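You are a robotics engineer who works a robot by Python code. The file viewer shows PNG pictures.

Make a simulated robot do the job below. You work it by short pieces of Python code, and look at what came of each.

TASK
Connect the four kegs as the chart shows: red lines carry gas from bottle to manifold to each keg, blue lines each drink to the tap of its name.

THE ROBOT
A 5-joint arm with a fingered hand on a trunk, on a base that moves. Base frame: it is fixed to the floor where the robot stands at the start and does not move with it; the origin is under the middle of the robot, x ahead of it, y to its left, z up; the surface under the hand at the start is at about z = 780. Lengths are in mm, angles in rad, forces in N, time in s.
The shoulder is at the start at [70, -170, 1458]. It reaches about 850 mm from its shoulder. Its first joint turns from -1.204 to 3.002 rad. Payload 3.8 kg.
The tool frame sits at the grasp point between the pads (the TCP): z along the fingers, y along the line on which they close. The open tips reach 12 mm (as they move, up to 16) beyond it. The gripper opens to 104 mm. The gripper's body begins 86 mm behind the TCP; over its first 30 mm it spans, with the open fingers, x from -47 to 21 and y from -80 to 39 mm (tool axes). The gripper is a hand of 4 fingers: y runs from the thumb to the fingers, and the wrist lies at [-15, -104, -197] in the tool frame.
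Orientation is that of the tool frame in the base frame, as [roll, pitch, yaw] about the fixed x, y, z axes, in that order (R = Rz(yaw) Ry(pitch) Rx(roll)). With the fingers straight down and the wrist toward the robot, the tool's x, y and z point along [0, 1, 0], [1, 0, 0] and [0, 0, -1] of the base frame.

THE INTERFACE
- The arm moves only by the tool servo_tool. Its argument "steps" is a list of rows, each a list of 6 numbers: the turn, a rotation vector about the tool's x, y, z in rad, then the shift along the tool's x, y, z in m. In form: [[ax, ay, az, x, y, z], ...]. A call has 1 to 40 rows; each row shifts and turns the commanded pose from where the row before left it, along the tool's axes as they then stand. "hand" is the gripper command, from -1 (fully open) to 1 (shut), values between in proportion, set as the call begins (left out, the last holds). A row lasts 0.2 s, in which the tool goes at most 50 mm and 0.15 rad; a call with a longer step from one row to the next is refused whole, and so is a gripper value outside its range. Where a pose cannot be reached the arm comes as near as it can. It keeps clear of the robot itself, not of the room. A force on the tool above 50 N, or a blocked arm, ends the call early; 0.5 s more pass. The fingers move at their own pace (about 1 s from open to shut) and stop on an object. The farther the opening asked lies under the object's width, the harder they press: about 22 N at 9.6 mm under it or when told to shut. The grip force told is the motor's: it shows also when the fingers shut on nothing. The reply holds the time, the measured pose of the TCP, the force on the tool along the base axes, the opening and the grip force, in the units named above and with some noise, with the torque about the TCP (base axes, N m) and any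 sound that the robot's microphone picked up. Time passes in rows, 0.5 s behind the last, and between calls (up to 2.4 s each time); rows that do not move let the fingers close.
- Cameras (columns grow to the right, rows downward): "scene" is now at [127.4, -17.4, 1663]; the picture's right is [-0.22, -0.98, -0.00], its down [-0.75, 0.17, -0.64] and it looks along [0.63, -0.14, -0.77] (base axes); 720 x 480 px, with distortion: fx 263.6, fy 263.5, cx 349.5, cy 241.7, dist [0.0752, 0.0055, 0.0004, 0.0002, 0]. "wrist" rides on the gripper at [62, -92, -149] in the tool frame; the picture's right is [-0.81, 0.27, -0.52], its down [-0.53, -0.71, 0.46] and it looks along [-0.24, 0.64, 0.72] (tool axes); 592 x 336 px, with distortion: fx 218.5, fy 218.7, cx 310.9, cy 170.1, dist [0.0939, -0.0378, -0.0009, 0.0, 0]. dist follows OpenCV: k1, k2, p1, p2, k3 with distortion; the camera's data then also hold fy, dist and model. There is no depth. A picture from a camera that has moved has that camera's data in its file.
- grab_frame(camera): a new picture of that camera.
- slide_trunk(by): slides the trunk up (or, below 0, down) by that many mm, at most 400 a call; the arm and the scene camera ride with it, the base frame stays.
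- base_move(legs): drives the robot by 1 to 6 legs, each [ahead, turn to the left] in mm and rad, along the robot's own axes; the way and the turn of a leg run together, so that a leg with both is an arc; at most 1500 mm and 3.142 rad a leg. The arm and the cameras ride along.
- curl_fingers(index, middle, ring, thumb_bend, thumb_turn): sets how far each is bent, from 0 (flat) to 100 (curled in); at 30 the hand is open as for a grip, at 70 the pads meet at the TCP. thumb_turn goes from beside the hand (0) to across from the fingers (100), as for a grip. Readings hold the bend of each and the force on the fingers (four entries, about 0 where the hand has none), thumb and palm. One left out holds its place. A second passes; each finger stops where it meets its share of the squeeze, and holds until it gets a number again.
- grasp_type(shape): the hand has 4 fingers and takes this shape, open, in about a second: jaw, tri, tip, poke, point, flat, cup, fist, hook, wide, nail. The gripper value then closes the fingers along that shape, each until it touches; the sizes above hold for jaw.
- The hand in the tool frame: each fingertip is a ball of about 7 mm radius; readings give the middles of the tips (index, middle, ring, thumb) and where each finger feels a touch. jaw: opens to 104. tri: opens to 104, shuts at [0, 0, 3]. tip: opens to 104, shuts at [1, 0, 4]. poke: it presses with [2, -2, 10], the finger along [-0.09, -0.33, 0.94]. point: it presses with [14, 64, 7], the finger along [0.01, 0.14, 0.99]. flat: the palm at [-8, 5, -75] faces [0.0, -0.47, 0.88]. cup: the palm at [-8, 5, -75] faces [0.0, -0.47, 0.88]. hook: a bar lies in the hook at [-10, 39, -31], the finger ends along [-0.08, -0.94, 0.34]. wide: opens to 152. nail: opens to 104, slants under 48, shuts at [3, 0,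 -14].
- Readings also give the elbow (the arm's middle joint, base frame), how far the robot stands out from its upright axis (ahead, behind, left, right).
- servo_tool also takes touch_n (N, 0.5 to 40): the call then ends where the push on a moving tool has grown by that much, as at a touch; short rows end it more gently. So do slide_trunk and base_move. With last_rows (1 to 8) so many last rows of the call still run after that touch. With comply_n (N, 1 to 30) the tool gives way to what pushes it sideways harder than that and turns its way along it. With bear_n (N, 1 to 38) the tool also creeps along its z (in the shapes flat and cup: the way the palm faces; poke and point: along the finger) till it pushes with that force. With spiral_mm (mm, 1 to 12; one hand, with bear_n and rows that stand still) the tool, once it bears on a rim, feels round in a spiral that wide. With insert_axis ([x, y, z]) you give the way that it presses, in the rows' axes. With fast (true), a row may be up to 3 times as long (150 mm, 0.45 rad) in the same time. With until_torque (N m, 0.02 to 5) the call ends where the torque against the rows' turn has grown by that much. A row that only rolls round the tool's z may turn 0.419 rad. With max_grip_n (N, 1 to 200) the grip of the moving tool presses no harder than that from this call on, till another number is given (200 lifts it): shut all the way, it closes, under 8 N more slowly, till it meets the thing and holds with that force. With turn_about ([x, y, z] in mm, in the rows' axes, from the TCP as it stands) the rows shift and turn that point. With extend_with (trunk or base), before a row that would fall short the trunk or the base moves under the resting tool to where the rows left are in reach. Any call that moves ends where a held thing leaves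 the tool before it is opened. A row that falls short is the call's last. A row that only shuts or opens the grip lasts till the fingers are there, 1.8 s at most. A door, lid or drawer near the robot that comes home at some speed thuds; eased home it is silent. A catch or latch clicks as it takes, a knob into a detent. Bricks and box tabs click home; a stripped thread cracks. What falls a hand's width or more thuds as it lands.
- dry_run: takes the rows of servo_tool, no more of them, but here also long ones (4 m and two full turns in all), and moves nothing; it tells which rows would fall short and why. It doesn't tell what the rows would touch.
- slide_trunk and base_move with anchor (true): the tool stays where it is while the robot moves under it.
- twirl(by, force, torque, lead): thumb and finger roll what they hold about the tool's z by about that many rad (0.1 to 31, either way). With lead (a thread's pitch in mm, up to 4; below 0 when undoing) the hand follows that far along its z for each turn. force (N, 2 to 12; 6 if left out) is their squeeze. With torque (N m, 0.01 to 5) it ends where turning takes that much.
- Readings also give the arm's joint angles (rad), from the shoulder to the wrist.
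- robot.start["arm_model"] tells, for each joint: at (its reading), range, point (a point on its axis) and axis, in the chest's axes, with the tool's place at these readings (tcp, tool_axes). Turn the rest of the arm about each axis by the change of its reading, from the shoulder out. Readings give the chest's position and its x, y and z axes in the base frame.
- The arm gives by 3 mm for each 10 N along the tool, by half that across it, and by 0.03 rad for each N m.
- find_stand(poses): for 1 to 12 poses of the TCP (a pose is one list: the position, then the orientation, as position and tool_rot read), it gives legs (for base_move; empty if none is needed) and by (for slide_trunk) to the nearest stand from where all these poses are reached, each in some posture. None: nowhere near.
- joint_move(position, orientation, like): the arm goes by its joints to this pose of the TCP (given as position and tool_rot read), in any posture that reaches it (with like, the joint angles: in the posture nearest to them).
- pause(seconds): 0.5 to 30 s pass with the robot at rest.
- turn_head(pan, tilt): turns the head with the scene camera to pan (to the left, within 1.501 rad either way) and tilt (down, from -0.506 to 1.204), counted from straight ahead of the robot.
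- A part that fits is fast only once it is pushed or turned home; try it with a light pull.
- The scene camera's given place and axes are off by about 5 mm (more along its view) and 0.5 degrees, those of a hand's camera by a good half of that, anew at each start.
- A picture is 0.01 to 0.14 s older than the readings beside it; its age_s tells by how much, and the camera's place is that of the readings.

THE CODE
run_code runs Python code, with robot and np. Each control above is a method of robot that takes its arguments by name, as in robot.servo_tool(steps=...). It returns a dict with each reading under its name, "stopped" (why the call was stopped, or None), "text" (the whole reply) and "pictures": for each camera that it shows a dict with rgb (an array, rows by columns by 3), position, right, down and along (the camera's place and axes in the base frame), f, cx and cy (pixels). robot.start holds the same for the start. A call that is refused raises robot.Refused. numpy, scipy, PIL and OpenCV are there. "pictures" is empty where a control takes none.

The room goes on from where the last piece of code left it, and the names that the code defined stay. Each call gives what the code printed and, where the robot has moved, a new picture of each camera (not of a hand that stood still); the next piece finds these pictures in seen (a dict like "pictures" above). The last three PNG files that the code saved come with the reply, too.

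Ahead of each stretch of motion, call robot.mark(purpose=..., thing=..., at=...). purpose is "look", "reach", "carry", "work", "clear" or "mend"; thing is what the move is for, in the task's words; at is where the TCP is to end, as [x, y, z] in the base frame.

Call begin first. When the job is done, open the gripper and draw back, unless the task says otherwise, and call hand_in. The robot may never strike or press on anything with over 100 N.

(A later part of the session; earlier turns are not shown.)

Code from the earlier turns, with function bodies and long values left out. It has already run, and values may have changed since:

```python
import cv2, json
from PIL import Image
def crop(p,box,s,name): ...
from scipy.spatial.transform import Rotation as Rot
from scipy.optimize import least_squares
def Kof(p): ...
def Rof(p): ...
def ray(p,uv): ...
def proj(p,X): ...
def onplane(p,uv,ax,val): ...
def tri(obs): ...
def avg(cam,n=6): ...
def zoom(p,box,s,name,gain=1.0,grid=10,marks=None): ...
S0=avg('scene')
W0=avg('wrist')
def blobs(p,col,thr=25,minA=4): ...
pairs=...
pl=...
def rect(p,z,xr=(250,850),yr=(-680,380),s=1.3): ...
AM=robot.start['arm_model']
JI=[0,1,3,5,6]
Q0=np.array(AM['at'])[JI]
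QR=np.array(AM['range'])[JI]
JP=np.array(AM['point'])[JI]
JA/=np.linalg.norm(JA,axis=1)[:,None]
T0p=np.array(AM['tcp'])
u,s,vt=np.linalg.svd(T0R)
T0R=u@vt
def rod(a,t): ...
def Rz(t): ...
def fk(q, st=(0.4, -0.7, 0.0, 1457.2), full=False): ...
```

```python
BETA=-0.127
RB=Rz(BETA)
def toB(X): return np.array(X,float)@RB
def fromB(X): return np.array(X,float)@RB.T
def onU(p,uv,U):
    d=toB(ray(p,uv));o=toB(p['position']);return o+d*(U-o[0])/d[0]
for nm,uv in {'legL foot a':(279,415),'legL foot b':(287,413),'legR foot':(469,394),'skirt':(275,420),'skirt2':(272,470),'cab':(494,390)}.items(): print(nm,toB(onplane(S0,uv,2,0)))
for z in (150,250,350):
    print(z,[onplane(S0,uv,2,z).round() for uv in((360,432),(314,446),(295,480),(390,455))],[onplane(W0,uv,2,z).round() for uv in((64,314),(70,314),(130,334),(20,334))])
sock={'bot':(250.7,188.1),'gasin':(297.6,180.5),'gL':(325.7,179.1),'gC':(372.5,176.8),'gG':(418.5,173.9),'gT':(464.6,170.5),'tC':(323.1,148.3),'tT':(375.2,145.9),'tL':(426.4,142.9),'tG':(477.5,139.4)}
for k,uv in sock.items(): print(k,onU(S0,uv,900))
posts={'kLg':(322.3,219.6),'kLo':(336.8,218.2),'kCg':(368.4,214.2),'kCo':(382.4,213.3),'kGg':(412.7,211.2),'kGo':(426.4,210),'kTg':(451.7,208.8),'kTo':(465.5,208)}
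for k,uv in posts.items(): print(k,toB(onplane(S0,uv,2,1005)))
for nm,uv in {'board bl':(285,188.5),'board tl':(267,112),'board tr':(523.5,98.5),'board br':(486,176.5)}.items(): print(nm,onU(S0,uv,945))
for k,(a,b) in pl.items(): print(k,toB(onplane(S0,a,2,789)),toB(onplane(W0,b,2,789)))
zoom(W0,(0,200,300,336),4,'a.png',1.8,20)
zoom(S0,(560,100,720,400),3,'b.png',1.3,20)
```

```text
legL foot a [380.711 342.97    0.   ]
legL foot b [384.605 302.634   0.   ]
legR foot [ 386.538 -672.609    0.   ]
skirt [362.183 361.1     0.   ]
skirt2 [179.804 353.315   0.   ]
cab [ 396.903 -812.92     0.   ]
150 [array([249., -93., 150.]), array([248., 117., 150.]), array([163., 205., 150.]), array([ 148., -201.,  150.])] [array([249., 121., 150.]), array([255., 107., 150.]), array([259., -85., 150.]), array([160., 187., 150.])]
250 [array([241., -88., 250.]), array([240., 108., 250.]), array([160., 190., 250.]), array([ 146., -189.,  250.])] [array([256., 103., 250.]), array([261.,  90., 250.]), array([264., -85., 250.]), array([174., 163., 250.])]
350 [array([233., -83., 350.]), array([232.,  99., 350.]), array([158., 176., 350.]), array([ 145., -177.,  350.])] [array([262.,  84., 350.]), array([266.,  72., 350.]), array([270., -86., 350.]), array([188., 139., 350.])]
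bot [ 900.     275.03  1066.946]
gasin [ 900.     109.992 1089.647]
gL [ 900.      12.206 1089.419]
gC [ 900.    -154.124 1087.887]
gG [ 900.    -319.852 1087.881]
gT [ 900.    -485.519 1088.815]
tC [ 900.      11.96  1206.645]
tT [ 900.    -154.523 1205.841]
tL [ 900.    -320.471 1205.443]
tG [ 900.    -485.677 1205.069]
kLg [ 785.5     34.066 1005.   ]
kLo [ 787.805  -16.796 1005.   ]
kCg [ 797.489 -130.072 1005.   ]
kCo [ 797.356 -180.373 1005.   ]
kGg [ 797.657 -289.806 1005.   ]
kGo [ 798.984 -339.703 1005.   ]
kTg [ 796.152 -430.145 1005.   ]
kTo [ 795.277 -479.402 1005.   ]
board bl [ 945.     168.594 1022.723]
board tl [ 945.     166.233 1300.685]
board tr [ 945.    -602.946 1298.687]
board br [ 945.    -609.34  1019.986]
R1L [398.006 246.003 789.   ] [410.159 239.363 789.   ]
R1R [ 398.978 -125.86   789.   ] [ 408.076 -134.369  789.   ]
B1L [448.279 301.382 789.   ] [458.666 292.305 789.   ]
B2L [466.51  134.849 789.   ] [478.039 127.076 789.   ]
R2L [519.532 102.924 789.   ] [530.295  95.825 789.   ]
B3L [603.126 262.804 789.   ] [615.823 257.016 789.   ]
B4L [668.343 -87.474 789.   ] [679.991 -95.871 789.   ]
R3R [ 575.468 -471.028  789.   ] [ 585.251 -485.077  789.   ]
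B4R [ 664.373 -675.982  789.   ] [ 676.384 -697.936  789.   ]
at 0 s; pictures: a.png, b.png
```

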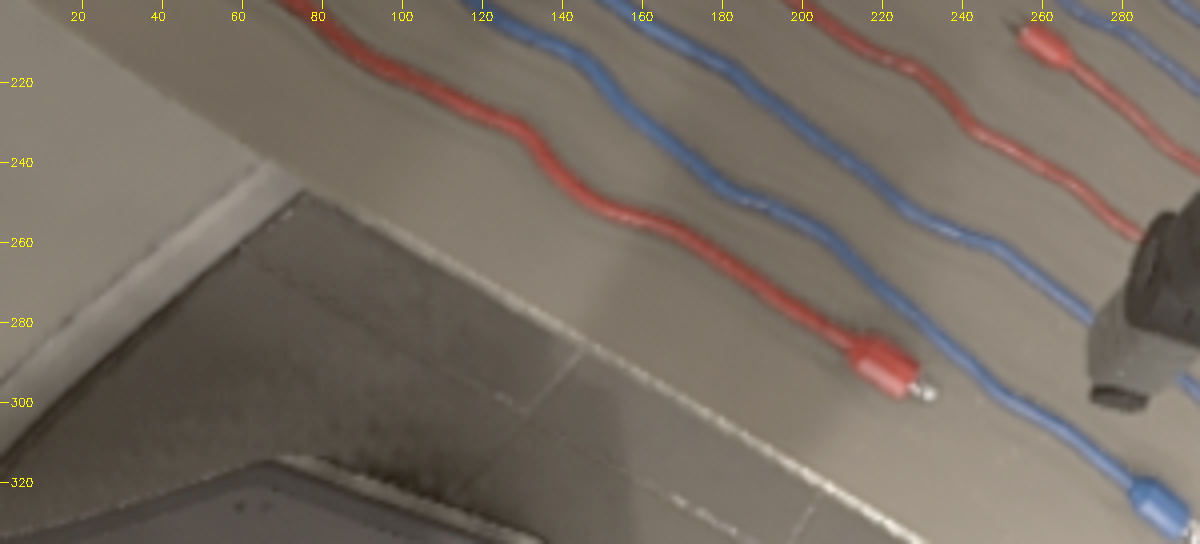

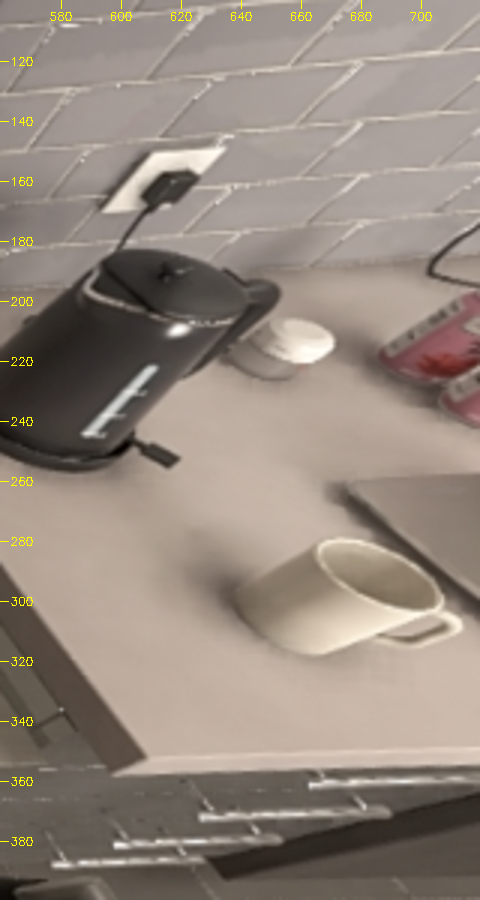

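```python
# everything below in BENCH frame (U into the wall, V left, z up); stand st=(U,V,heading,chest z)
def unit(v): v=np.array(v,float); return v/np.linalg.norm(v)
def rotvec(R): return Rot.from_matrix(R).as_rotvec()
rng=np.random.default_rng(0)
QLO=QR[:,0]+.02;QHI=QR[:,1]-.02
def ik_axis(st,P,a,gt,at,q0):
    # plug point gt (tool) -> P ; plug axis at (tool) -> a
    def f(q):
        p,R=fk(q,st); return np.r_[p+R@gt-P,200*(R@at-a)]
    r=least_squares(f,np.clip(q0,QLO+1e-4,QHI-1e-4),bounds=(QLO,QHI),max_nfev=60); return r.x,np.linalg.norm(r.fun)
def ik_all(st,P,a,gt,at,n=12):
    out=[]
    for i in range(n):
        q0=np.array([rng.uniform(0,1.6),rng.uniform(-.3,1.2),rng.uniform(.3,2),rng.uniform(-1.8,1.),rng.uniform(-2.8,2.8)])
        q,e=ik_axis(st,np.array(P,float),unit(a),np.array(gt,float),unit(at),q0)
        if e<.5 and not any(np.abs(q-o).max()<.03 for o in out): out.append(q)
    return out
CAMT=np.array([62,-92,-149.]);WRT=np.array([-15,-104,-197.])
def desc(q,st):
    p,R,pts,_=fk(q,st,True)
    return f"q{np.round(q,2)} y{np.round(R[:,1],2)} z{np.round(R[:,2],2)} wr{np.round(pts[3])} el{np.round(pts[2])} cam{np.round(p+R@CAMT)}"
def AT(phi): return np.array([np.cos(np.radians(phi)),0,np.sin(np.radians(phi))])
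GT=np.array([-2,0,7.])
for st in [(200,-30,.35,1400),(200,-30,.6,1400),(220,-30,.6,1250),(220,-30,.9,1300)]:
    print('stand',st)
    for nm,P,a in [('R5',(931,72,789),(0,1,0)),('bot',(850,268,1080),(1,0,0)),('gasin',(875,110,1089),(1,0,0))]:
        for q in ik_all(st,P,a,GT,AT(20)): print('  ',nm,desc(q,st))
```

```text
stand (200, -30, 0.35, 1400)
   bot q[ 0.79 -0.29  1.11 -1.46  2.36] y[-0.   -0.46 -0.89] z[ 0.34  0.83 -0.43] wr[ 768.  150. 1259.] el[ 526.   14. 1192.] cam[ 857.  161. 1239.]
   gasin q[ 0.75 -0.07  1.36 -1.79  2.2 ] y[ 0.   -0.66 -0.75] z[ 0.34  0.71 -0.62] wr[ 793.   38. 1291.] el[ 552.  -57. 1171.] cam[ 882.   44. 1269.]
stand (200, -30, 0.6, 1400)
   bot q[ 0.75 -0.05  1.3  -1.68  2.45] y[-0.  -0.6 -0.8] z[ 0.34  0.75 -0.56] wr[ 768.  180. 1276.] el[ 552.   26. 1171.] cam[ 857.  188. 1254.]
   gasin q[ 0.68  0.19  1.51 -1.96  2.28] y[ 0.   -0.8  -0.61] z[ 0.34  0.57 -0.75] wr[ 793.   79. 1301.] el[ 583.  -53. 1161.] cam[ 882.   81. 1279.]
stand (220, -30, 0.6, 1250)
   R5 q[ 0.27  0.3   1.36 -0.66  0.74] y[ 0.95 -0.    0.3 ] z[ 0.29  0.34 -0.9 ] wr[775. -10. 936.] el[ 525. -148.  946.] cam[792.  79. 922.]
   gasin q[ 0.56  0.1   0.73  1.47 -1.92] y[-0.    0.92  0.39] z[ 0.34 -0.37  0.86] wr[793.  88. 876.] el[562. -42. 980.] cam[882.  92. 898.]
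stand (220, -30, 0.9, 1300)
   R5 q[ 0.    0.63  1.32 -0.56  1.24] y[ 0.97 -0.    0.24] z[ 0.23  0.34 -0.91] wr[785. -10. 946.] el[ 572. -182. 1027.] cam[801.  79. 930.]
at 0 s; pictures: none, as the robot has not moved
```

```python
robot.mark(purpose='look',thing='room between robot and bench',at=[413,-155,1157.5])
r=robot.turn_head(pan=0.35,tilt=1.2); print(r['text'])
S1=avg('scene'); print(S1['position'],S1['along'])
zoom(S1,(0,0,720,480),2,'a.png',1.6,40)
```

```text
time_s: 1.4
position: [413.0, -154.9, 1157.5]
tool_rot: [-3.14, 0.0, 1.57]
ft_force: [0.1, -0.2, 0.4]
ft_torque: [0.0, -0.01, -0.04]
grip_width: 103.5
gripper_force: 0.1
shape: jaw
bend: [30.0, 30.0, 30.0, 30.0, 97.0]
finger forces: [0.0, 0.0, 0.0, 0.0, 0.1, 0.0]
fingertips: [[5.8, 57.5, 2.5], [-10.8, 58.5, 4.6], [-28.1, 58.7, -0.1], [0.8, -59.1, 2.5]]
joint angles: [0.124, 0.002, 0.0, 2.498, 0.0, -1.976, 0.0]
elbow: [140.3, -169.1, 1124.4]
trunk travel left (down, up): [-910.0, 30.0]
robot x, y, heading: [1.4, 5.3, 0.0]
stands out: [489.0, 272.0, 309.0, 309.0]
chest position: [0.3, -0.7, 1457.2]
chest axes: [[1.0, 0.0, 0.0], [0.0, 1.0, 0.0001], [0.0, -0.0001, 1.0]]
head pan, tilt: [0.353, 1.201]
[ 103.7   19.5 1640.6] [ 0.339  0.125 -0.932]
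at 1 s; pictures: scene, wrist, a.png
```

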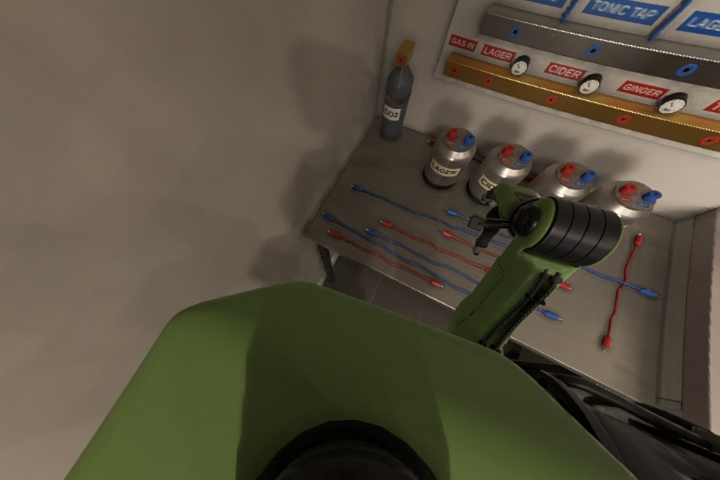

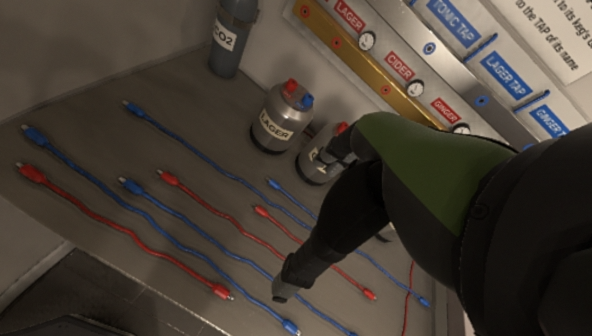

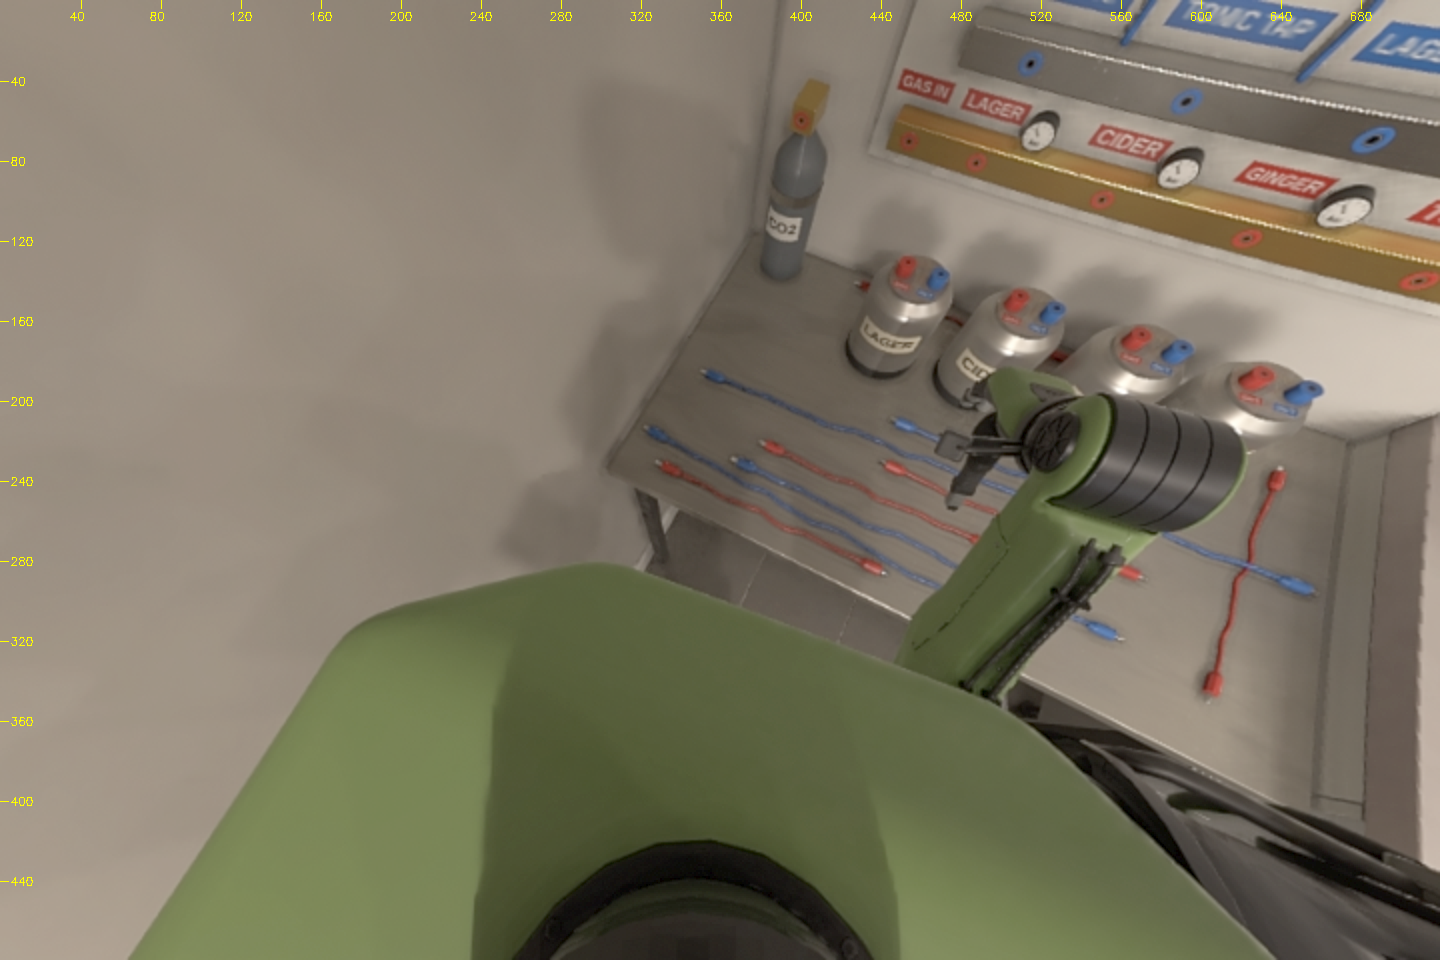

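```python
KEGS={'L':(790,8),'C':(797,-156),'G':(798,-316),'T':(796,-456)}
UF=900.;UW=958.;ZT=780.
def sd_box(P,lo,hi):
    lo=np.array(lo,float);hi=np.array(hi,float);c=(lo+hi)/2;h=(hi-lo)/2;d=np.abs(P-c)-h
    return np.linalg.norm(np.maximum(d,0),axis=-1)+np.minimum(d.max(-1),0)
def sd_cyl(P,c,r,z0,z1):
    a=np.linalg.norm(P[:,:2]-np.array(c),axis=1)-r;b=np.maximum(z0-P[:,2],P[:,2]-z1)
    return np.hypot(np.maximum(a,0),np.maximum(b,0))+np.minimum(np.maximum(a,b),0)
def env(P):
    D={'table':sd_box(P,(352,-720,740),(960,356,ZT)),'wall':UW-P[:,0],'lwall':355-P[:,1],'counter':sd_box(P,(340,-3000,0),(960,-730,905)),
       'board':sd_box(P,(UW-14,-610,1020),(UW,170,1302)),'gasbar':sd_box(P,(UF,-570,1066),(UW,140,1112)),'tapbar':sd_box(P,(UF,-590,1183),(UW,90,1229)),
       'bottle':np.minimum(sd_cyl(P,(916,265),39,780,1040),sd_box(P,(UF-25,245,1040),(UW,285,1108))),
       'tubes':np.min([sd_box(P,(UF+15,v-6,1229),(UW,v+6,1290)) for v in(-65,-231,-397,-563)],0),
       'gauges':np.min([sd_box(P,(UF,v-20,1110),(UW,v+20,1152)) for v in(-38,-204,-370,-536)],0)}
    for k,c in KEGS.items(): D['keg'+k]=np.minimum(sd_cyl(P,c,64,780,955),np.minimum(sd_cyl(P,c,48,780,985),sd_box(P,(c[0]-11,c[1]-36,900),(c[0]+11,c[1]+36,1005))))
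    return D
def seg(a,b,n): return np.linspace(a,b,n)
HANDS=[((-15,-104,-197),50),((-15,-78,-162),42),((-13,-52,-128),36),((-12,-28,-98),34),((-26,-5,-80),22),((2,-5,-80),22),((-30,22,-58),16),((6,22,-58),16),((-12,22,-58),16),
       ((6,32,-30),11),((-11,32,-30),11),((-30,20,-30),14),((0,-45,-62),17),((0,-34,-30),11),((62,-92,-149),22),((30,-92,-160),12)]
HP=np.array([h[0] for h in HANDS],float);HR=np.array([h[1] for h in HANDS],float)
def body(q,st):
    p,R,pts,ax=fk(q,st,True)
    ua=seg(pts[1],pts[2],6)[2:];fa=seg(pts[2],pts[3],7)[1:-1]
    P=np.vstack([ua,fa,p+HP@R.T]);r=np.r_[[55]*4,[50]*5,HR]
    return P,r
def clear(q,st,skip=()):
    P,r=body(q,st);D=env(P);best=(1e9,None,None)
    Pc=(P-np.array([st[0],st[1],st[3]]))@Rz(st[2])
    D['self']=np.minimum(sd_box(Pc,(-120,-95,-300),(130,95,80)),sd_box(Pc,(-120,-85,-1400),(110,85,0)))+np.r_[[40]*4,[15]*5,[0]*len(HR)]
    for k,d in D.items():
        if k in skip: continue
        d=d-r;i=d.argmin()
        if d[i]<best[0]: best=(round(float(d[i])),k,int(i))
    return best
def graspR(a,phi,psi):
    a=unit(a);up=np.array([0,0,1.]);n=unit(up-a*(a@up)) if abs(a[2])<.99 else np.array([-1.,0,0])
    n=rod(a,np.radians(psi))@n;c,s=np.cos(np.radians(phi)),np.sin(np.radians(phi))
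    x=c*a+s*n;z=s*a-c*n;return np.array([x,np.cross(z,x),z]).T
def ik_pose(st,p0,R0,q0,w=200):
    def f(q):
        p,R=fk(q,st);return np.r_[p-p0,w*rotvec(R0.T@R)]
    r=least_squares(f,np.clip(q0,QLO+1e-4,QHI-1e-4),bounds=(QLO,QHI),max_nfev=40);return r.x,np.linalg.norm(r.fun[:3]),np.degrees(np.linalg.norm(r.fun[3:])/w)
# fast closed form: wrist position -> q1,q2,q4 ; out-of-plane angle of the roll axis
RAX=unit(T0R.T@JA[4]);WT=T0R.T@(JP[3]-T0p)
SH=JP[1].copy();_u=JP[2]-JP[1];_f=JP[3]-JP[2]
def arm3(st,W):
    w=(W-np.array([st[0],st[1],st[3]]))@Rz(st[2])-SH
    Ry=lambda t: rod([0,-1.,0],t)
    u0=Ry(-Q0[0])@_u;f0=Ry(-Q0[0]-Q0[2])@_f;L1=np.linalg.norm(u0);L2=np.linalg.norm(f0);d=np.linalg.norm(w)
    c=(d*d-L1*L1-L2*L2)/(2*L1*L2)
    if abs(c)>1: return []
    an=lambda v: np.arctan2(v[0],-v[2])
    q4=np.arccos(c)+an(u0)-an(f0); v=u0+Ry(q4)@f0
    s=w[1]/v[2] if abs(v[2])>1e-6 else 9
    if abs(s)>1: return []
    out=[]
    for q2 in(np.arcsin(s),np.pi-np.arcsin(s)):
        v2=rod([-1.,0,0],q2)@v;q1=(an(w)-an(v2)+np.pi)%(2*np.pi)-np.pi
        if QLO[0]<q1<QHI[0] and QLO[1]<q2<QHI[1] and QLO[2]<q4<QHI[2]: out.append((q1,q2,q4))
    return out
def ik_fast(st,p,R):
    out=[]
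    for q1,q2,q4 in arm3(st,p+R@WT):
        _,R1,_,ax=fk([q1,q2,q4,Q0[3],Q0[4]],st,True)
        n=ax[3];r=R@RAX;off=np.degrees(np.arcsin(n@r));r0=ax[4]
        q6=(Q0[3]+np.arctan2(np.cross(r0,r)@n,r0@r)+np.pi)%(2*np.pi)-np.pi
        _,R2,_,ax=fk([q1,q2,q4,q6,Q0[4]],st,True)
        x0=R2[:,0];x1=R[:,0];q7=Q0[4]+np.arctan2(np.cross(x0,x1)@ax[4],x0@x1)
        if QLO[3]<q6<QHI[3] and QLO[4]<q7<QHI[4]: out.append((np.array([q1,q2,q4,q6,q7]),off))
    return out
st=(0.4,-.7,0,1457.2);print(ik_fast(st,*fk([.5,.3,1.2,-.8,.7],st)))
PL={'R1L':((404,243),(0,1)),'R1R':((403,-130),(0,-1)),'B1L':((453,297),(0,1)),'B1R':((419,-299),(0,-1)),'B2L':((472,131),(0,1)),'B2R':((469,-459),(0,-1)),'R2L':((525,100),(0,1)),'R2R':((525,-272),(0,-1)),'R3L':((580,-97),(0,1)),'R3R':((580,-478),(0,-1)),'B3L':((610,260),(0,1)),'B3R':((625,-335),(0,-1)),'B4L':((674,-92),(0,1)),'B4R':((670,-687),(0,-1)),'R4f':((841,-636),(1,0)),'R4n':((463,-602),(-1,0))}
for U0,V0 in[(165,-20),(165,-200)]:
  print('BASE',U0,V0)
  for k,(c,a) in PL.items():
    a=np.array([*a,0.]);res=[]
    for al in np.arange(-.9,1.7,.15):
        zs=[]
        for z in range(1130,1490,35):
            st=(U0,V0,al,z);ok=False
            for phi in(17,21,25):
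              for psi in(-8,0,8):
                R=graspR(a,phi,psi);p=np.array([*c,ZT+10])-R@GT
                for q,off in ik_fast(st,p,R):
                    if abs(off)<2 and clear(q,st,('table',))[0]>5: ok=True
            if ok: zs.append(z)
        if zs: res.append(f"{al:.2f}:{zs[0]}-{zs[-1]}")
    print('  ',k,' '.join(res))
```

```text
[(array([ 0.5,  0.3,  1.2, -0.8,  0.7]), np.float64(0.0014626019245519682))]
BASE 165 -20
   R1L 
   R1R 0.45:1410-1480
   B1L 
   B1R 0.15:1410-1480 0.30:1480-1480
   B2L 
   B2R 
   R2L 
   R2R 0.15:1410-1410 0.30:1410-1480
   R3L 0.45:1200-1480 0.60:1235-1480 0.75:1305-1375 0.90:1480-1480
   R3R 0.15:1375-1375
   B3L 1.05:1130-1165 1.20:1130-1270 1.35:1200-1305 1.50:1165-1375 1.65:1235-1375
   B3R 0.30:1410-1410
   B4L -0.15:1130-1130 0.45:1130-1165 0.60:1200-1480 0.75:1270-1480 0.90:1340-1480 1.05:1410-1480
   B4R 
   R4f 
   R4n 
BASE 165 -200
   R1L 
   R1R 0.45:1480-1480 0.60:1445-1480 0.75:1480-1480
   B1L 
   B1R 0.45:1410-1480
   B2L 
   B2R 0.15:1410-1445 0.30:1445-1480
   R2L 1.50:1200-1235 1.65:1235-1270
   R2R 0.30:1445-1445 0.45:1410-1480
   R3L 0.45:1270-1480 0.60:1130-1480 0.75:1200-1480 0.90:1270-1375 1.05:1200-1270
   R3R 0.30:1410-1480
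   B3L 1.35:1130-1130 1.50:1130-1270 1.65:1130-1375
   B3R 0.30:1375-1410 0.45:1410-1445
   B4L 0.15:1445-1480 0.30:1130-1480 0.45:1130-1480 0.60:1130-1480 0.75:1130-1480 0.90:1130-1480 1.05:1200-1480 1.20:1270-1480 1.35:1340-1375
   B4R 0.15:1235-1270 0.30:1235-1235
   R4f 0.15:1130-1200 0.30:1305-1305
   R4n
at 1 s; pictures: none, as the robot has not moved
```

```python
LAST=None
def eul(r): return Rot.from_euler('xyz',r).as_matrix()
def stand(r):
    c=toB(r['chest position']);ax=np.array(r['chest axes']);return (c[0],c[1],np.arctan2(ax[0][1],ax[0][0])-BETA,c[2])
def qof(r): return np.array(r['joint angles'])[JI]
def poseB(r): return toB(r['position']),RB.T@eul(r['tool_rot'])
def brief(r):
    global LAST;LAST=r
    p,R=poseB(r)
    print(f"t={r['time_s']} stop={r['stopped']} P={p.round(1)} F={toB(r['ft_force']).round(1)} T={toB(r['ft_torque']).round(2)} w={r['grip_width']} gf={r['gripper_force']} q={qof(r)} st={np.round(stand(r),3)}")
    ex=[l for l in r['text'].split('\n') if l.split(':')[0] not in ('time_s','position','tool_rot','ft_force','ft_torque','grip_width','gripper_force','shape','bend','finger forces','fingertips','joint angles','elbow','trunk travel left (down, up)','robot x, y, heading','stands out','chest position','chest axes','head pan, tilt')]
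    if ex: print('   ',ex)
def mark(purpose,thing,atB): robot.mark(purpose=purpose,thing=thing,at=[float(v) for v in fromB(atB).round()])
def avg(cam,n=5):
    rs=[robot.grab_frame(camera=cam) for _ in range(n)];ps=[r['pictures'][cam] for r in rs]
    q=dict(ps[-1]); q['rgb']=np.clip(np.mean([p['rgb'].astype(float) for p in ps],0)+.5,0,255).astype(np.uint8)
    for k in('position','right','down','along'): q[k]=np.mean([p[k] for p in ps],0)
    q['cam']=cam;q['r']={k:v for k,v in rs[-1].items() if k!='pictures'}
    return q
S0['cam']=S1['cam']='scene';W0['cam']='wrist'
mark('reach','red line behind the kegs',(598,64,1157))
r=robot.turn_head(pan=-0.5,tilt=0.8)
r=robot.base_move(legs=[[50,-0.33],[95,0],[22,0.753]]);brief(r);print(r['robot x, y, heading'],r['chest position'])
S2=avg('scene');W2=avg('wrist');print(S2['r'].keys())
zoom(S2,(180,60,580,330),3.5,'a.png',1.3,20)
```

```text
t=7.2 stop=None P=[ 597.3   60.4 1157.6] F=[-0.1 -0.8 -0.7] T=[-0.01 -0.03  0.  ] w=103.4 gf=0.1 q=[ 0.12   0.003  2.498 -1.972  0.002] st=[ 164.432  -18.22     0.54  1458.6  ]
[161.3, -39.2, 0.418] [160.8, -38.9, 1458.6]
dict_keys(['stopped', 'text', 'taken'])
at 7 s; pictures: scene, wrist, a.png
```

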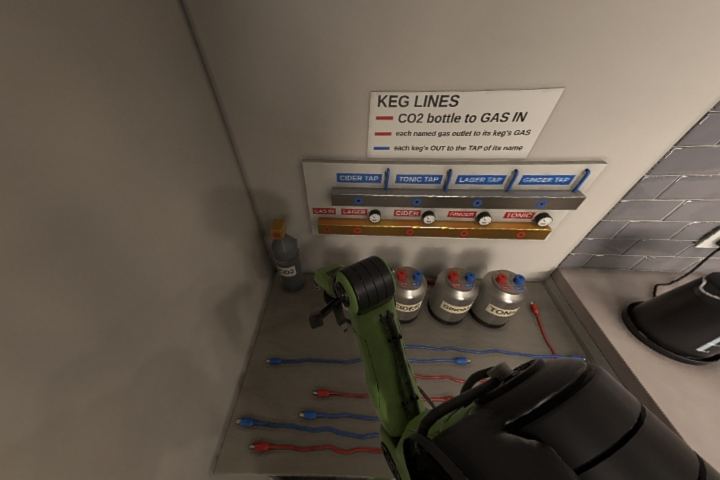

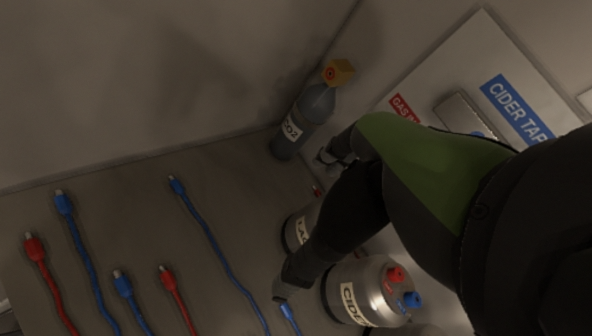

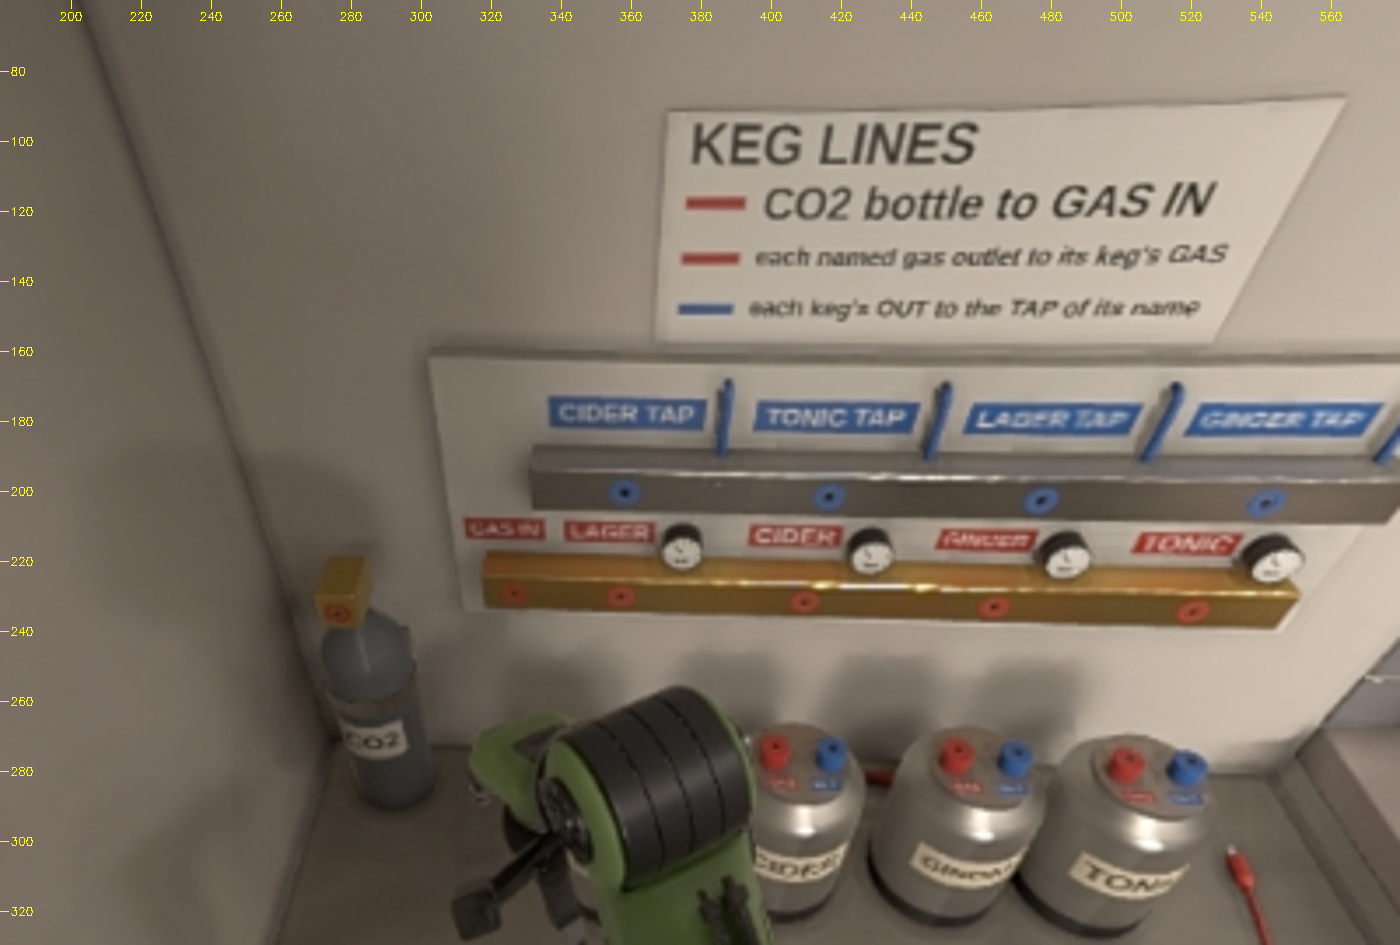

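```python
CAL={'scene':np.zeros(6),'wrist':np.zeros(6)}   # mount corrections in camera frame (rotvec, mm)
def camB(p,cal=None):
    c=CAL[p['cam']] if cal is None else cal
    R=RB.T@Rof(p);o=toB(p['position'])+p.get('off',0)
    return o+R@c[3:],R@Rot.from_rotvec(c[:3]).as_matrix()
def pj(p,X,cal=None):
    o,R=camB(p,cal);c=(np.array(X,float)-o)@R
    x=c[...,0]/c[...,2];y=c[...,1]/c[...,2];r2=x*x+y*y;k1,k2,p1,p2,k3=p['dist'];f=1+k1*r2+k2*r2*r2
    u=p['f']*(x*f+2*p1*x*y+p2*(r2+2*x*x))+p['cx'];v=p['fy']*(y*f+p1*(r2+2*y*y)+2*p2*x*y)+p['cy']
    u=np.where((c[...,2]<=1)|(r2>3.4),-999,u)
    return np.stack([u,v],-1)
def rayB(p,uv):
    n=cv2.undistortPointsIter(np.array([[uv]],float),Kof(p),np.array(p['dist'],float),None,None,(3,100,1e-9))[0,0]
    o,R=camB(p);return o,unit(R@np.array([n[0],n[1],1.]))
def hit(p,uv,ax,val):
    o,d=rayB(p,uv);return o+d*(val-o[ax])/d[ax]
def triB(obs):
    A=np.zeros((3,3));b=np.zeros(3)
    for p,uv in obs:
        o,d=rayB(p,uv);M=np.eye(3)-np.outer(d,d);A+=M;b+=M@o
    X=np.linalg.solve(A,b);X=least_squares(lambda X:np.concatenate([pj(p,X)-uv for p,uv in obs]),X).x
    return X,[np.round(pj(p,X)-uv,1).tolist() for p,uv in obs]
def patch(p,C,e1,e2,h,res=.5):
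    g=np.arange(-h,h+1e-6,res);A,B=np.meshgrid(g,g);X=np.array(C,float)+A[...,None]*np.array(e1)+B[...,None]*np.array(e2)
    uv=pj(p,X).astype('f4');return cv2.remap(p['rgb'].astype('f4'),uv[...,0],uv[...,1],cv2.INTER_CUBIC),A,B
def score(im,col):
    im=im.astype(float);s=im.sum(-1)+25
    return (im[...,0]-im[...,1])/s if col=='r' else (im[...,2]-im[...,0])/s
def ringfit(p,C,col,h=26,ro=11.3,ri=4.5):
    im,A,B=patch(p,C,(0,-1,0),(0,0,-1),h);sc=score(im,col).astype('f4')
    g=np.arange(-15,15.01,.5);r=np.hypot(*np.meshgrid(g,g));T=cv2.GaussianBlur(((r<ro)&(r>ri)).astype('f4'),(0,0),2.5)
    m=cv2.matchTemplate(sc,T,cv2.TM_CCOEFF_NORMED);j,i=np.unravel_index(m.argmax(),m.shape)
    if not(0<i<m.shape[1]-1 and 0<j<m.shape[0]-1): return None,0,im
    di=.5*(m[j,i-1]-m[j,i+1])/(m[j,i-1]-2*m[j,i]+m[j,i+1]);dj=.5*(m[j-1,i]-m[j+1,i])/(m[j-1,i]-2*m[j,i]+m[j+1,i])
    a=(i+di)*.5+15-h;b=(j+dj)*.5+15-h
    im=im.copy();cv2.drawMarker(im,(int(round((a+h)*2)),int(round((b+h)*2))),(0,255,0),0,5)
    return pj(p,np.array(C)+a*np.array([0,-1,0])+b*np.array([0,0,-1])),float(m.max()),im
LM={k:onU(S0,uv,900) for k,uv in sock.items()};LM['bot']=onU(S0,sock['bot'],875)
VIEWS={'S0':S0,'S1':S1,'S2':S2,'W0':W0,'W2':W2};OBS={}
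def addrings(vn,keys=None,thr=.72,show=None,h=30):
    p=VIEWS[vn];tiles=[]
    for k in (keys or sock):
        uv=pj(p,LM[k]);H,Wd=p['rgb'].shape[:2];im=np.zeros((h*4+1,h*4+1,3))
        if 6<uv[0]<Wd-6 and 6<uv[1]<H-6:
            u,s,im=ringfit(p,LM[k],'b' if k[0]=='t' else 'r',h)
            if s>thr: OBS[vn,k]=u
            cv2.putText(im,f"{k} {s:.2f}",(2,12),0,.4,(255,255,0) if s>thr else (0,255,255))
        tiles.append(np.clip(im,0,255).astype(np.uint8))
    return np.hstack(tiles)
Image.fromarray(np.vstack([addrings(v) for v in VIEWS])).save('a.png')
zoom(W2,(230,40,470,330),4,'b.png',1.5,20)
```

```text
at 7 s; pictures: a.png, b.png
```

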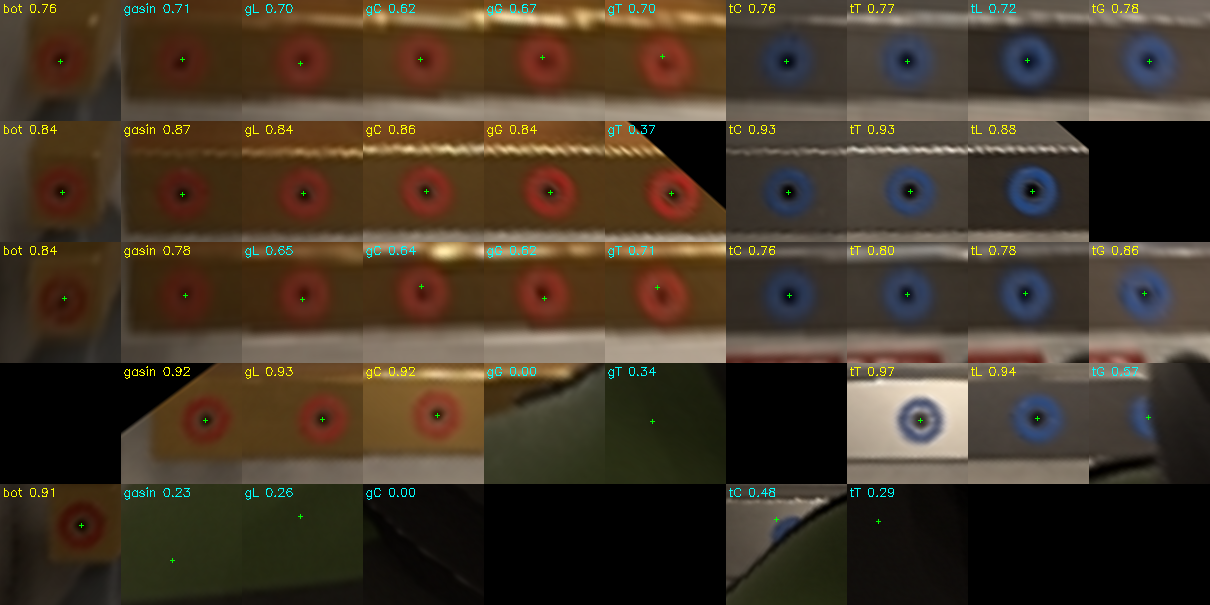

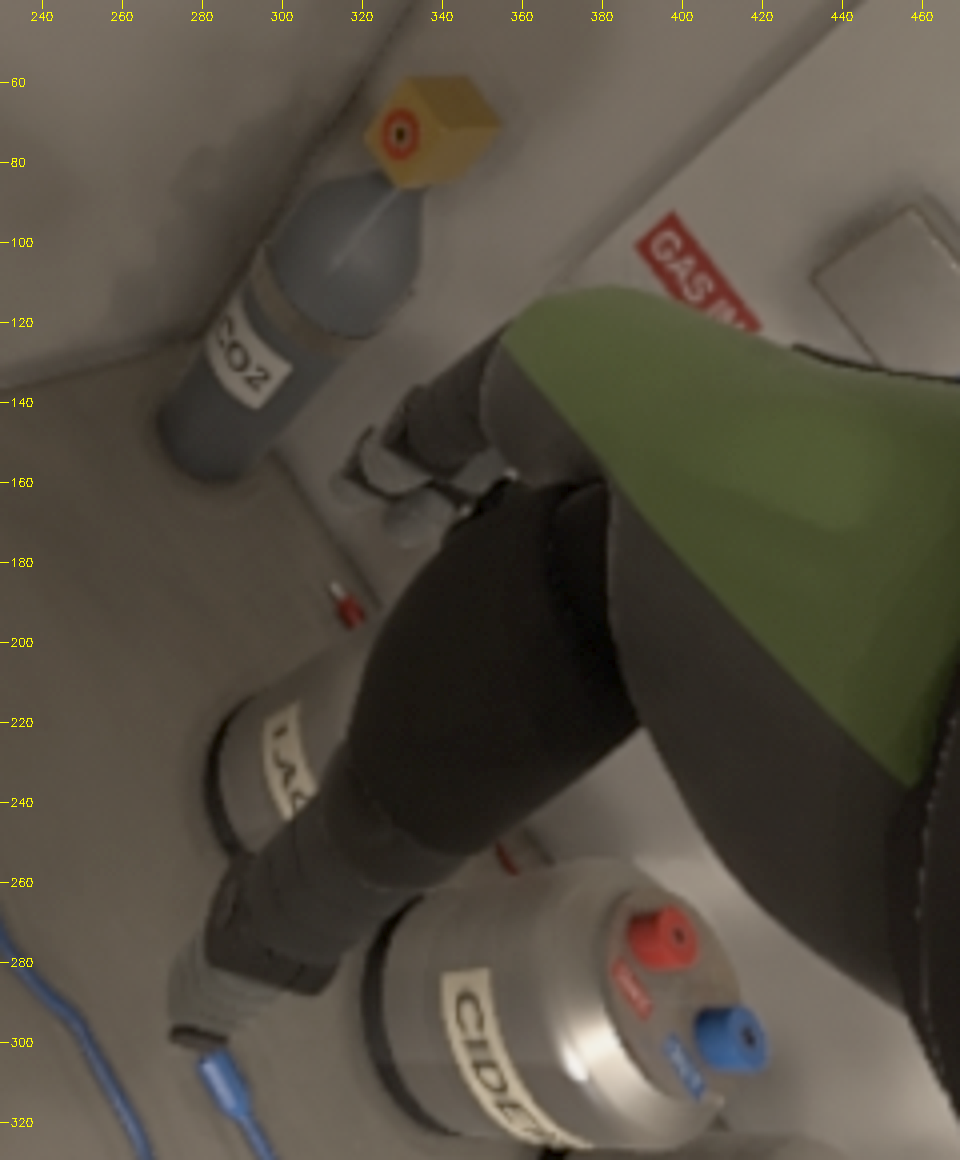

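```python
def ringfit(p,C,col,h=26,ro=12.,ri=4.):
    im,A,B=patch(p,C,(0,-1,0),(0,0,-1),h);sc=score(im,col).astype('f4')
    o,_=camB(p);px=np.linalg.norm(o-C)/p['f']
    if px>1.9: ri=0
    g=np.arange(-16,16.01,.5);r=np.hypot(*np.meshgrid(g,g));T=cv2.GaussianBlur(((r<ro)&(r>=ri)).astype('f4'),(0,0),max(1.2,1.5*px))
    m=cv2.matchTemplate(sc,T,cv2.TM_CCOEFF_NORMED);j,i=np.unravel_index(m.argmax(),m.shape)
    if not(0<i<m.shape[1]-1 and 0<j<m.shape[0]-1): return None,0,im
    di=.5*(m[j,i-1]-m[j,i+1])/(m[j,i-1]-2*m[j,i]+m[j,i+1]);dj=.5*(m[j-1,i]-m[j+1,i])/(m[j-1,i]-2*m[j,i]+m[j+1,i])
    a=(i+di)*.5+16-h;b=(j+dj)*.5+16-h
    im=im.copy();cv2.drawMarker(im,(int(round((a+h)*2)),int(round((b+h)*2))),(0,255,0),0,5)
    return pj(p,np.array(C)+a*np.array([0,-1,0])+b*np.array([0,0,-1])),float(m.max()),im
OBS={}
t1=np.vstack([addrings(v,thr=.8) for v in VIEWS])
# post tops
for k,uv in posts.items(): LM[k]=toB(onplane(S0,uv,2,1005))
def holefit(p,C,h=16):
    im,A,B=patch(p,C,(0,-1,0),(-1,0,0),h);col=im.max(-1).astype('f4')
    o,_=camB(p);px=np.linalg.norm(o-C)/p['f']
    s=max(4,1.6*px);L=cv2.GaussianBlur(col,(0,0),s*1.8)-cv2.GaussianBlur(col,(0,0),s*.8)
    sat=cv2.GaussianBlur((im.max(-1)-im.min(-1)).astype('f4'),(0,0),12);L=L*(sat>.6*sat.max())
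    j,i=np.unravel_index(L.argmax(),L.shape);a=i*.5-h;b=j*.5-h
    im=im.copy();cv2.drawMarker(im,(i,j),(0,255,0),0,3)
    return pj(p,np.array(C)+a*np.array([0,-1,0])+b*np.array([-1,0,0])),float(L.max()),im
rows=[];PH={}
for vn,p in VIEWS.items():
    t=[]
    for k in posts:
        u,s,im=holefit(p,LM[k],24);PH[vn,k]=u;im=cv2.resize(np.clip(im*1.3,0,255).astype(np.uint8),(150,150),interpolation=cv2.INTER_CUBIC);cv2.putText(im,f"{vn} {k} {s:.0f}",(2,12),0,.4,(255,255,0));t.append(im)
    rows.append(np.hstack(t))
Image.fromarray(t1).save('a.png');Image.fromarray(np.vstack(rows)).save('b.png')
```

```text
at 7 s; pictures: a.png, b.png
```

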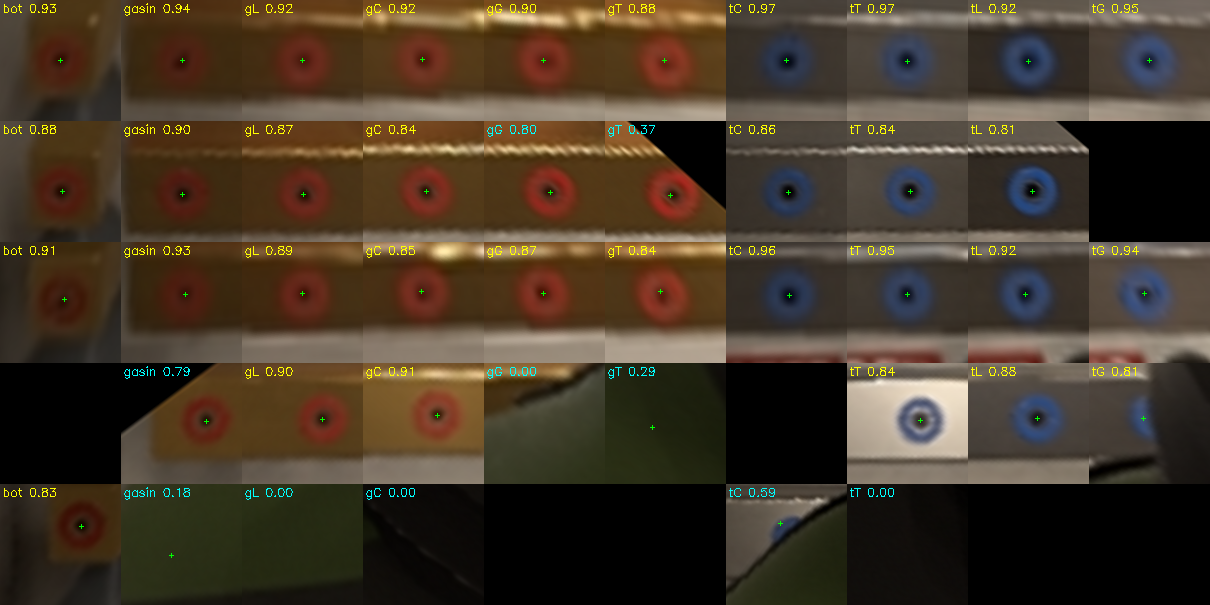

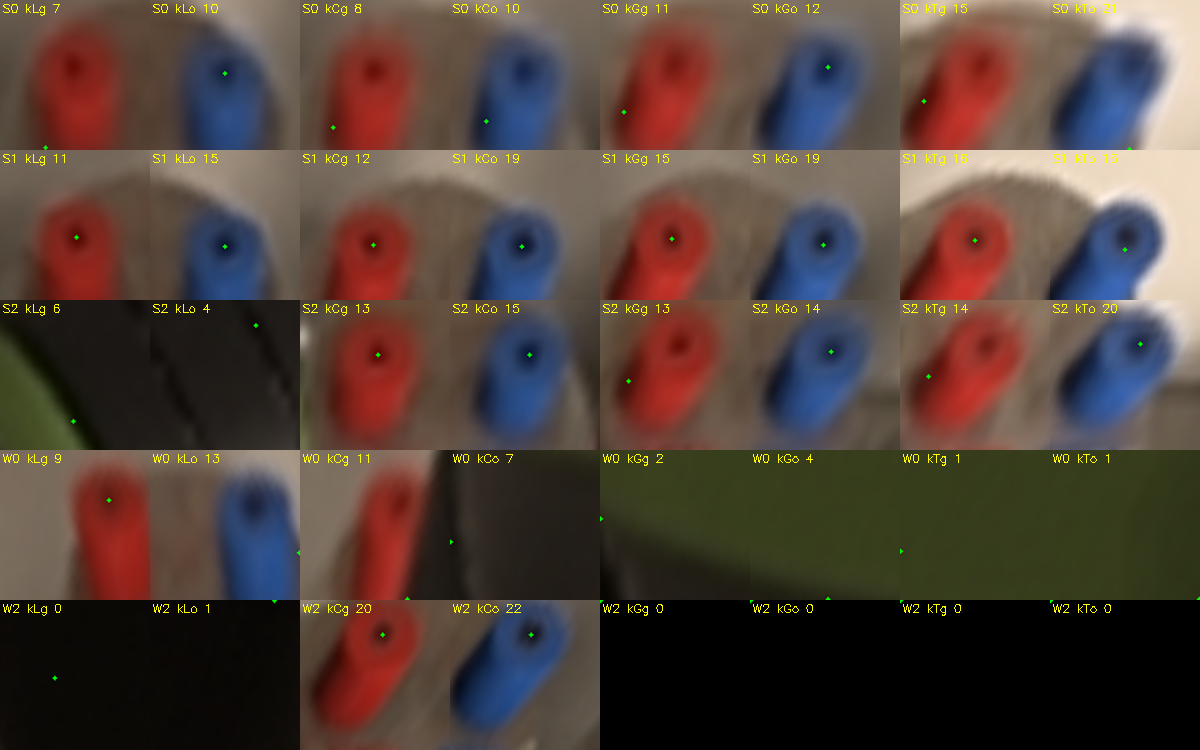

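```python
from scipy import ndimage as ndi
def holefit(p,C,h=16,lim=None):
    im,A,B=patch(p,C,(0,-1,0),(-1,0,0),h);col=im.max(-1).astype(float)
    o,_=camB(p);px=np.linalg.norm(o-C)/p['f'];s=max(3.5,1.1*px)
    xx=ndi.gaussian_filter(col,s,order=(0,2));yy=ndi.gaussian_filter(col,s,order=(2,0));xy=ndi.gaussian_filter(col,s,order=(1,1))
    L=((xx+yy)/2-np.sqrt(((xx-yy)/2)**2+xy**2))*s*s
    sat=cv2.GaussianBlur((im.max(-1)-im.min(-1)).astype('f4'),(0,0),10);L=L*(sat>.55*sat.max())*(np.hypot(A,B)<(lim or h-3))
    j,i=np.unravel_index(L.argmax(),L.shape)
    if L.max()<=0: return None,0,im
    di=.5*(L[j,i-1]-L[j,i+1])/(L[j,i-1]-2*L[j,i]+L[j,i+1]);dj=.5*(L[j-1,i]-L[j+1,i])/(L[j-1,i]-2*L[j,i]+L[j+1,i])
    a=(i+di)*.5-h;b=(j+dj)*.5-h
    im=im.copy();cv2.drawMarker(im,(i,j),(0,255,0),0,3)
    return pj(p,np.array(C)+a*np.array([0,-1,0])+b*np.array([-1,0,0])),float(L.max()),im
def addposts(vn,keys,h=24,thr=1.2,lim=None):
    t=[];p=VIEWS[vn]
    for k in posts:
        im=np.zeros((150,150,3),np.uint8)
        if k in keys:
            u,s,im=holefit(p,LM[k],h,lim)
            if s>thr: OBS[vn,k]=u
            im=cv2.resize(np.clip(im*1.3,0,255).astype(np.uint8),(150,150),interpolation=cv2.INTER_CUBIC);cv2.putText(im,f"{vn} {k} {s:.1f}",(2,145),0,.4,(255,255,0))
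        t.append(im)
    return np.hstack(t)
pk=list(posts)
Image.fromarray(np.vstack([addposts('S0',pk),addposts('S1',pk),addposts('S2',pk[2:]),addposts('W0',pk[:2]),addposts('W2',pk[2:4])])).save('b.png')
OBS.pop(('W0','tG'),None)
u,s,_=ringfit(W0,LM['gasin'],'r',30);OBS['W0','gasin']=u
# plug bodies: centroid in a rectified patch
def plugfit(p,C,a,col,h=40):
    a=unit(a);b=np.cross([0,0,1.],a);im,A,B=patch(p,C,a,b,h);sc=score(im,col).astype('f4')
    gx,gy=np.meshgrid(np.arange(-26,26.01,.5),np.arange(-17,17.01,.5))
    T=cv2.GaussianBlur((((np.abs(gx)<18)&(np.abs(gy)<10))|((gx<0)&(np.abs(gy)<4))).astype('f4'),(0,0),4)
    m=cv2.matchTemplate(sc,T,cv2.TM_CCOEFF_NORMED);j,i=np.unravel_index(m.argmax(),m.shape)
    x=i*.5+26-h;y=j*.5+17-h;im=im.copy();cv2.drawMarker(im,(int((x+h)*2),int((y+h)*2)),(0,255,0),0,7)
    return pj(p,np.array(C)+x*a+y*b),float(m.max()),im
rows=[]
for k,(c,a) in PL.items(): LM[k]=np.array([*c,789.])
for vn,p in VIEWS.items():
    t=[]
    for k,(c,a) in PL.items():
        u,s,im=plugfit(p,LM[k],(*a,0),'r' if k[0]=='R' else 'b')
        if s>.85: OBS[vn,k]=u
        im=cv2.resize(np.clip(im*1.5,0,255).astype(np.uint8),(96,96),interpolation=cv2.INTER_AREA);cv2.putText(im,f"{k} {s:.2f}",(2,10),0,.35,(255,255,0) if s>.85 else (0,255,255));t.append(im)
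    rows.append(np.hstack(t))
Image.fromarray(np.vstack(rows)).save('a.png')
```

```text
at 7 s; pictures: b.png, a.png
```

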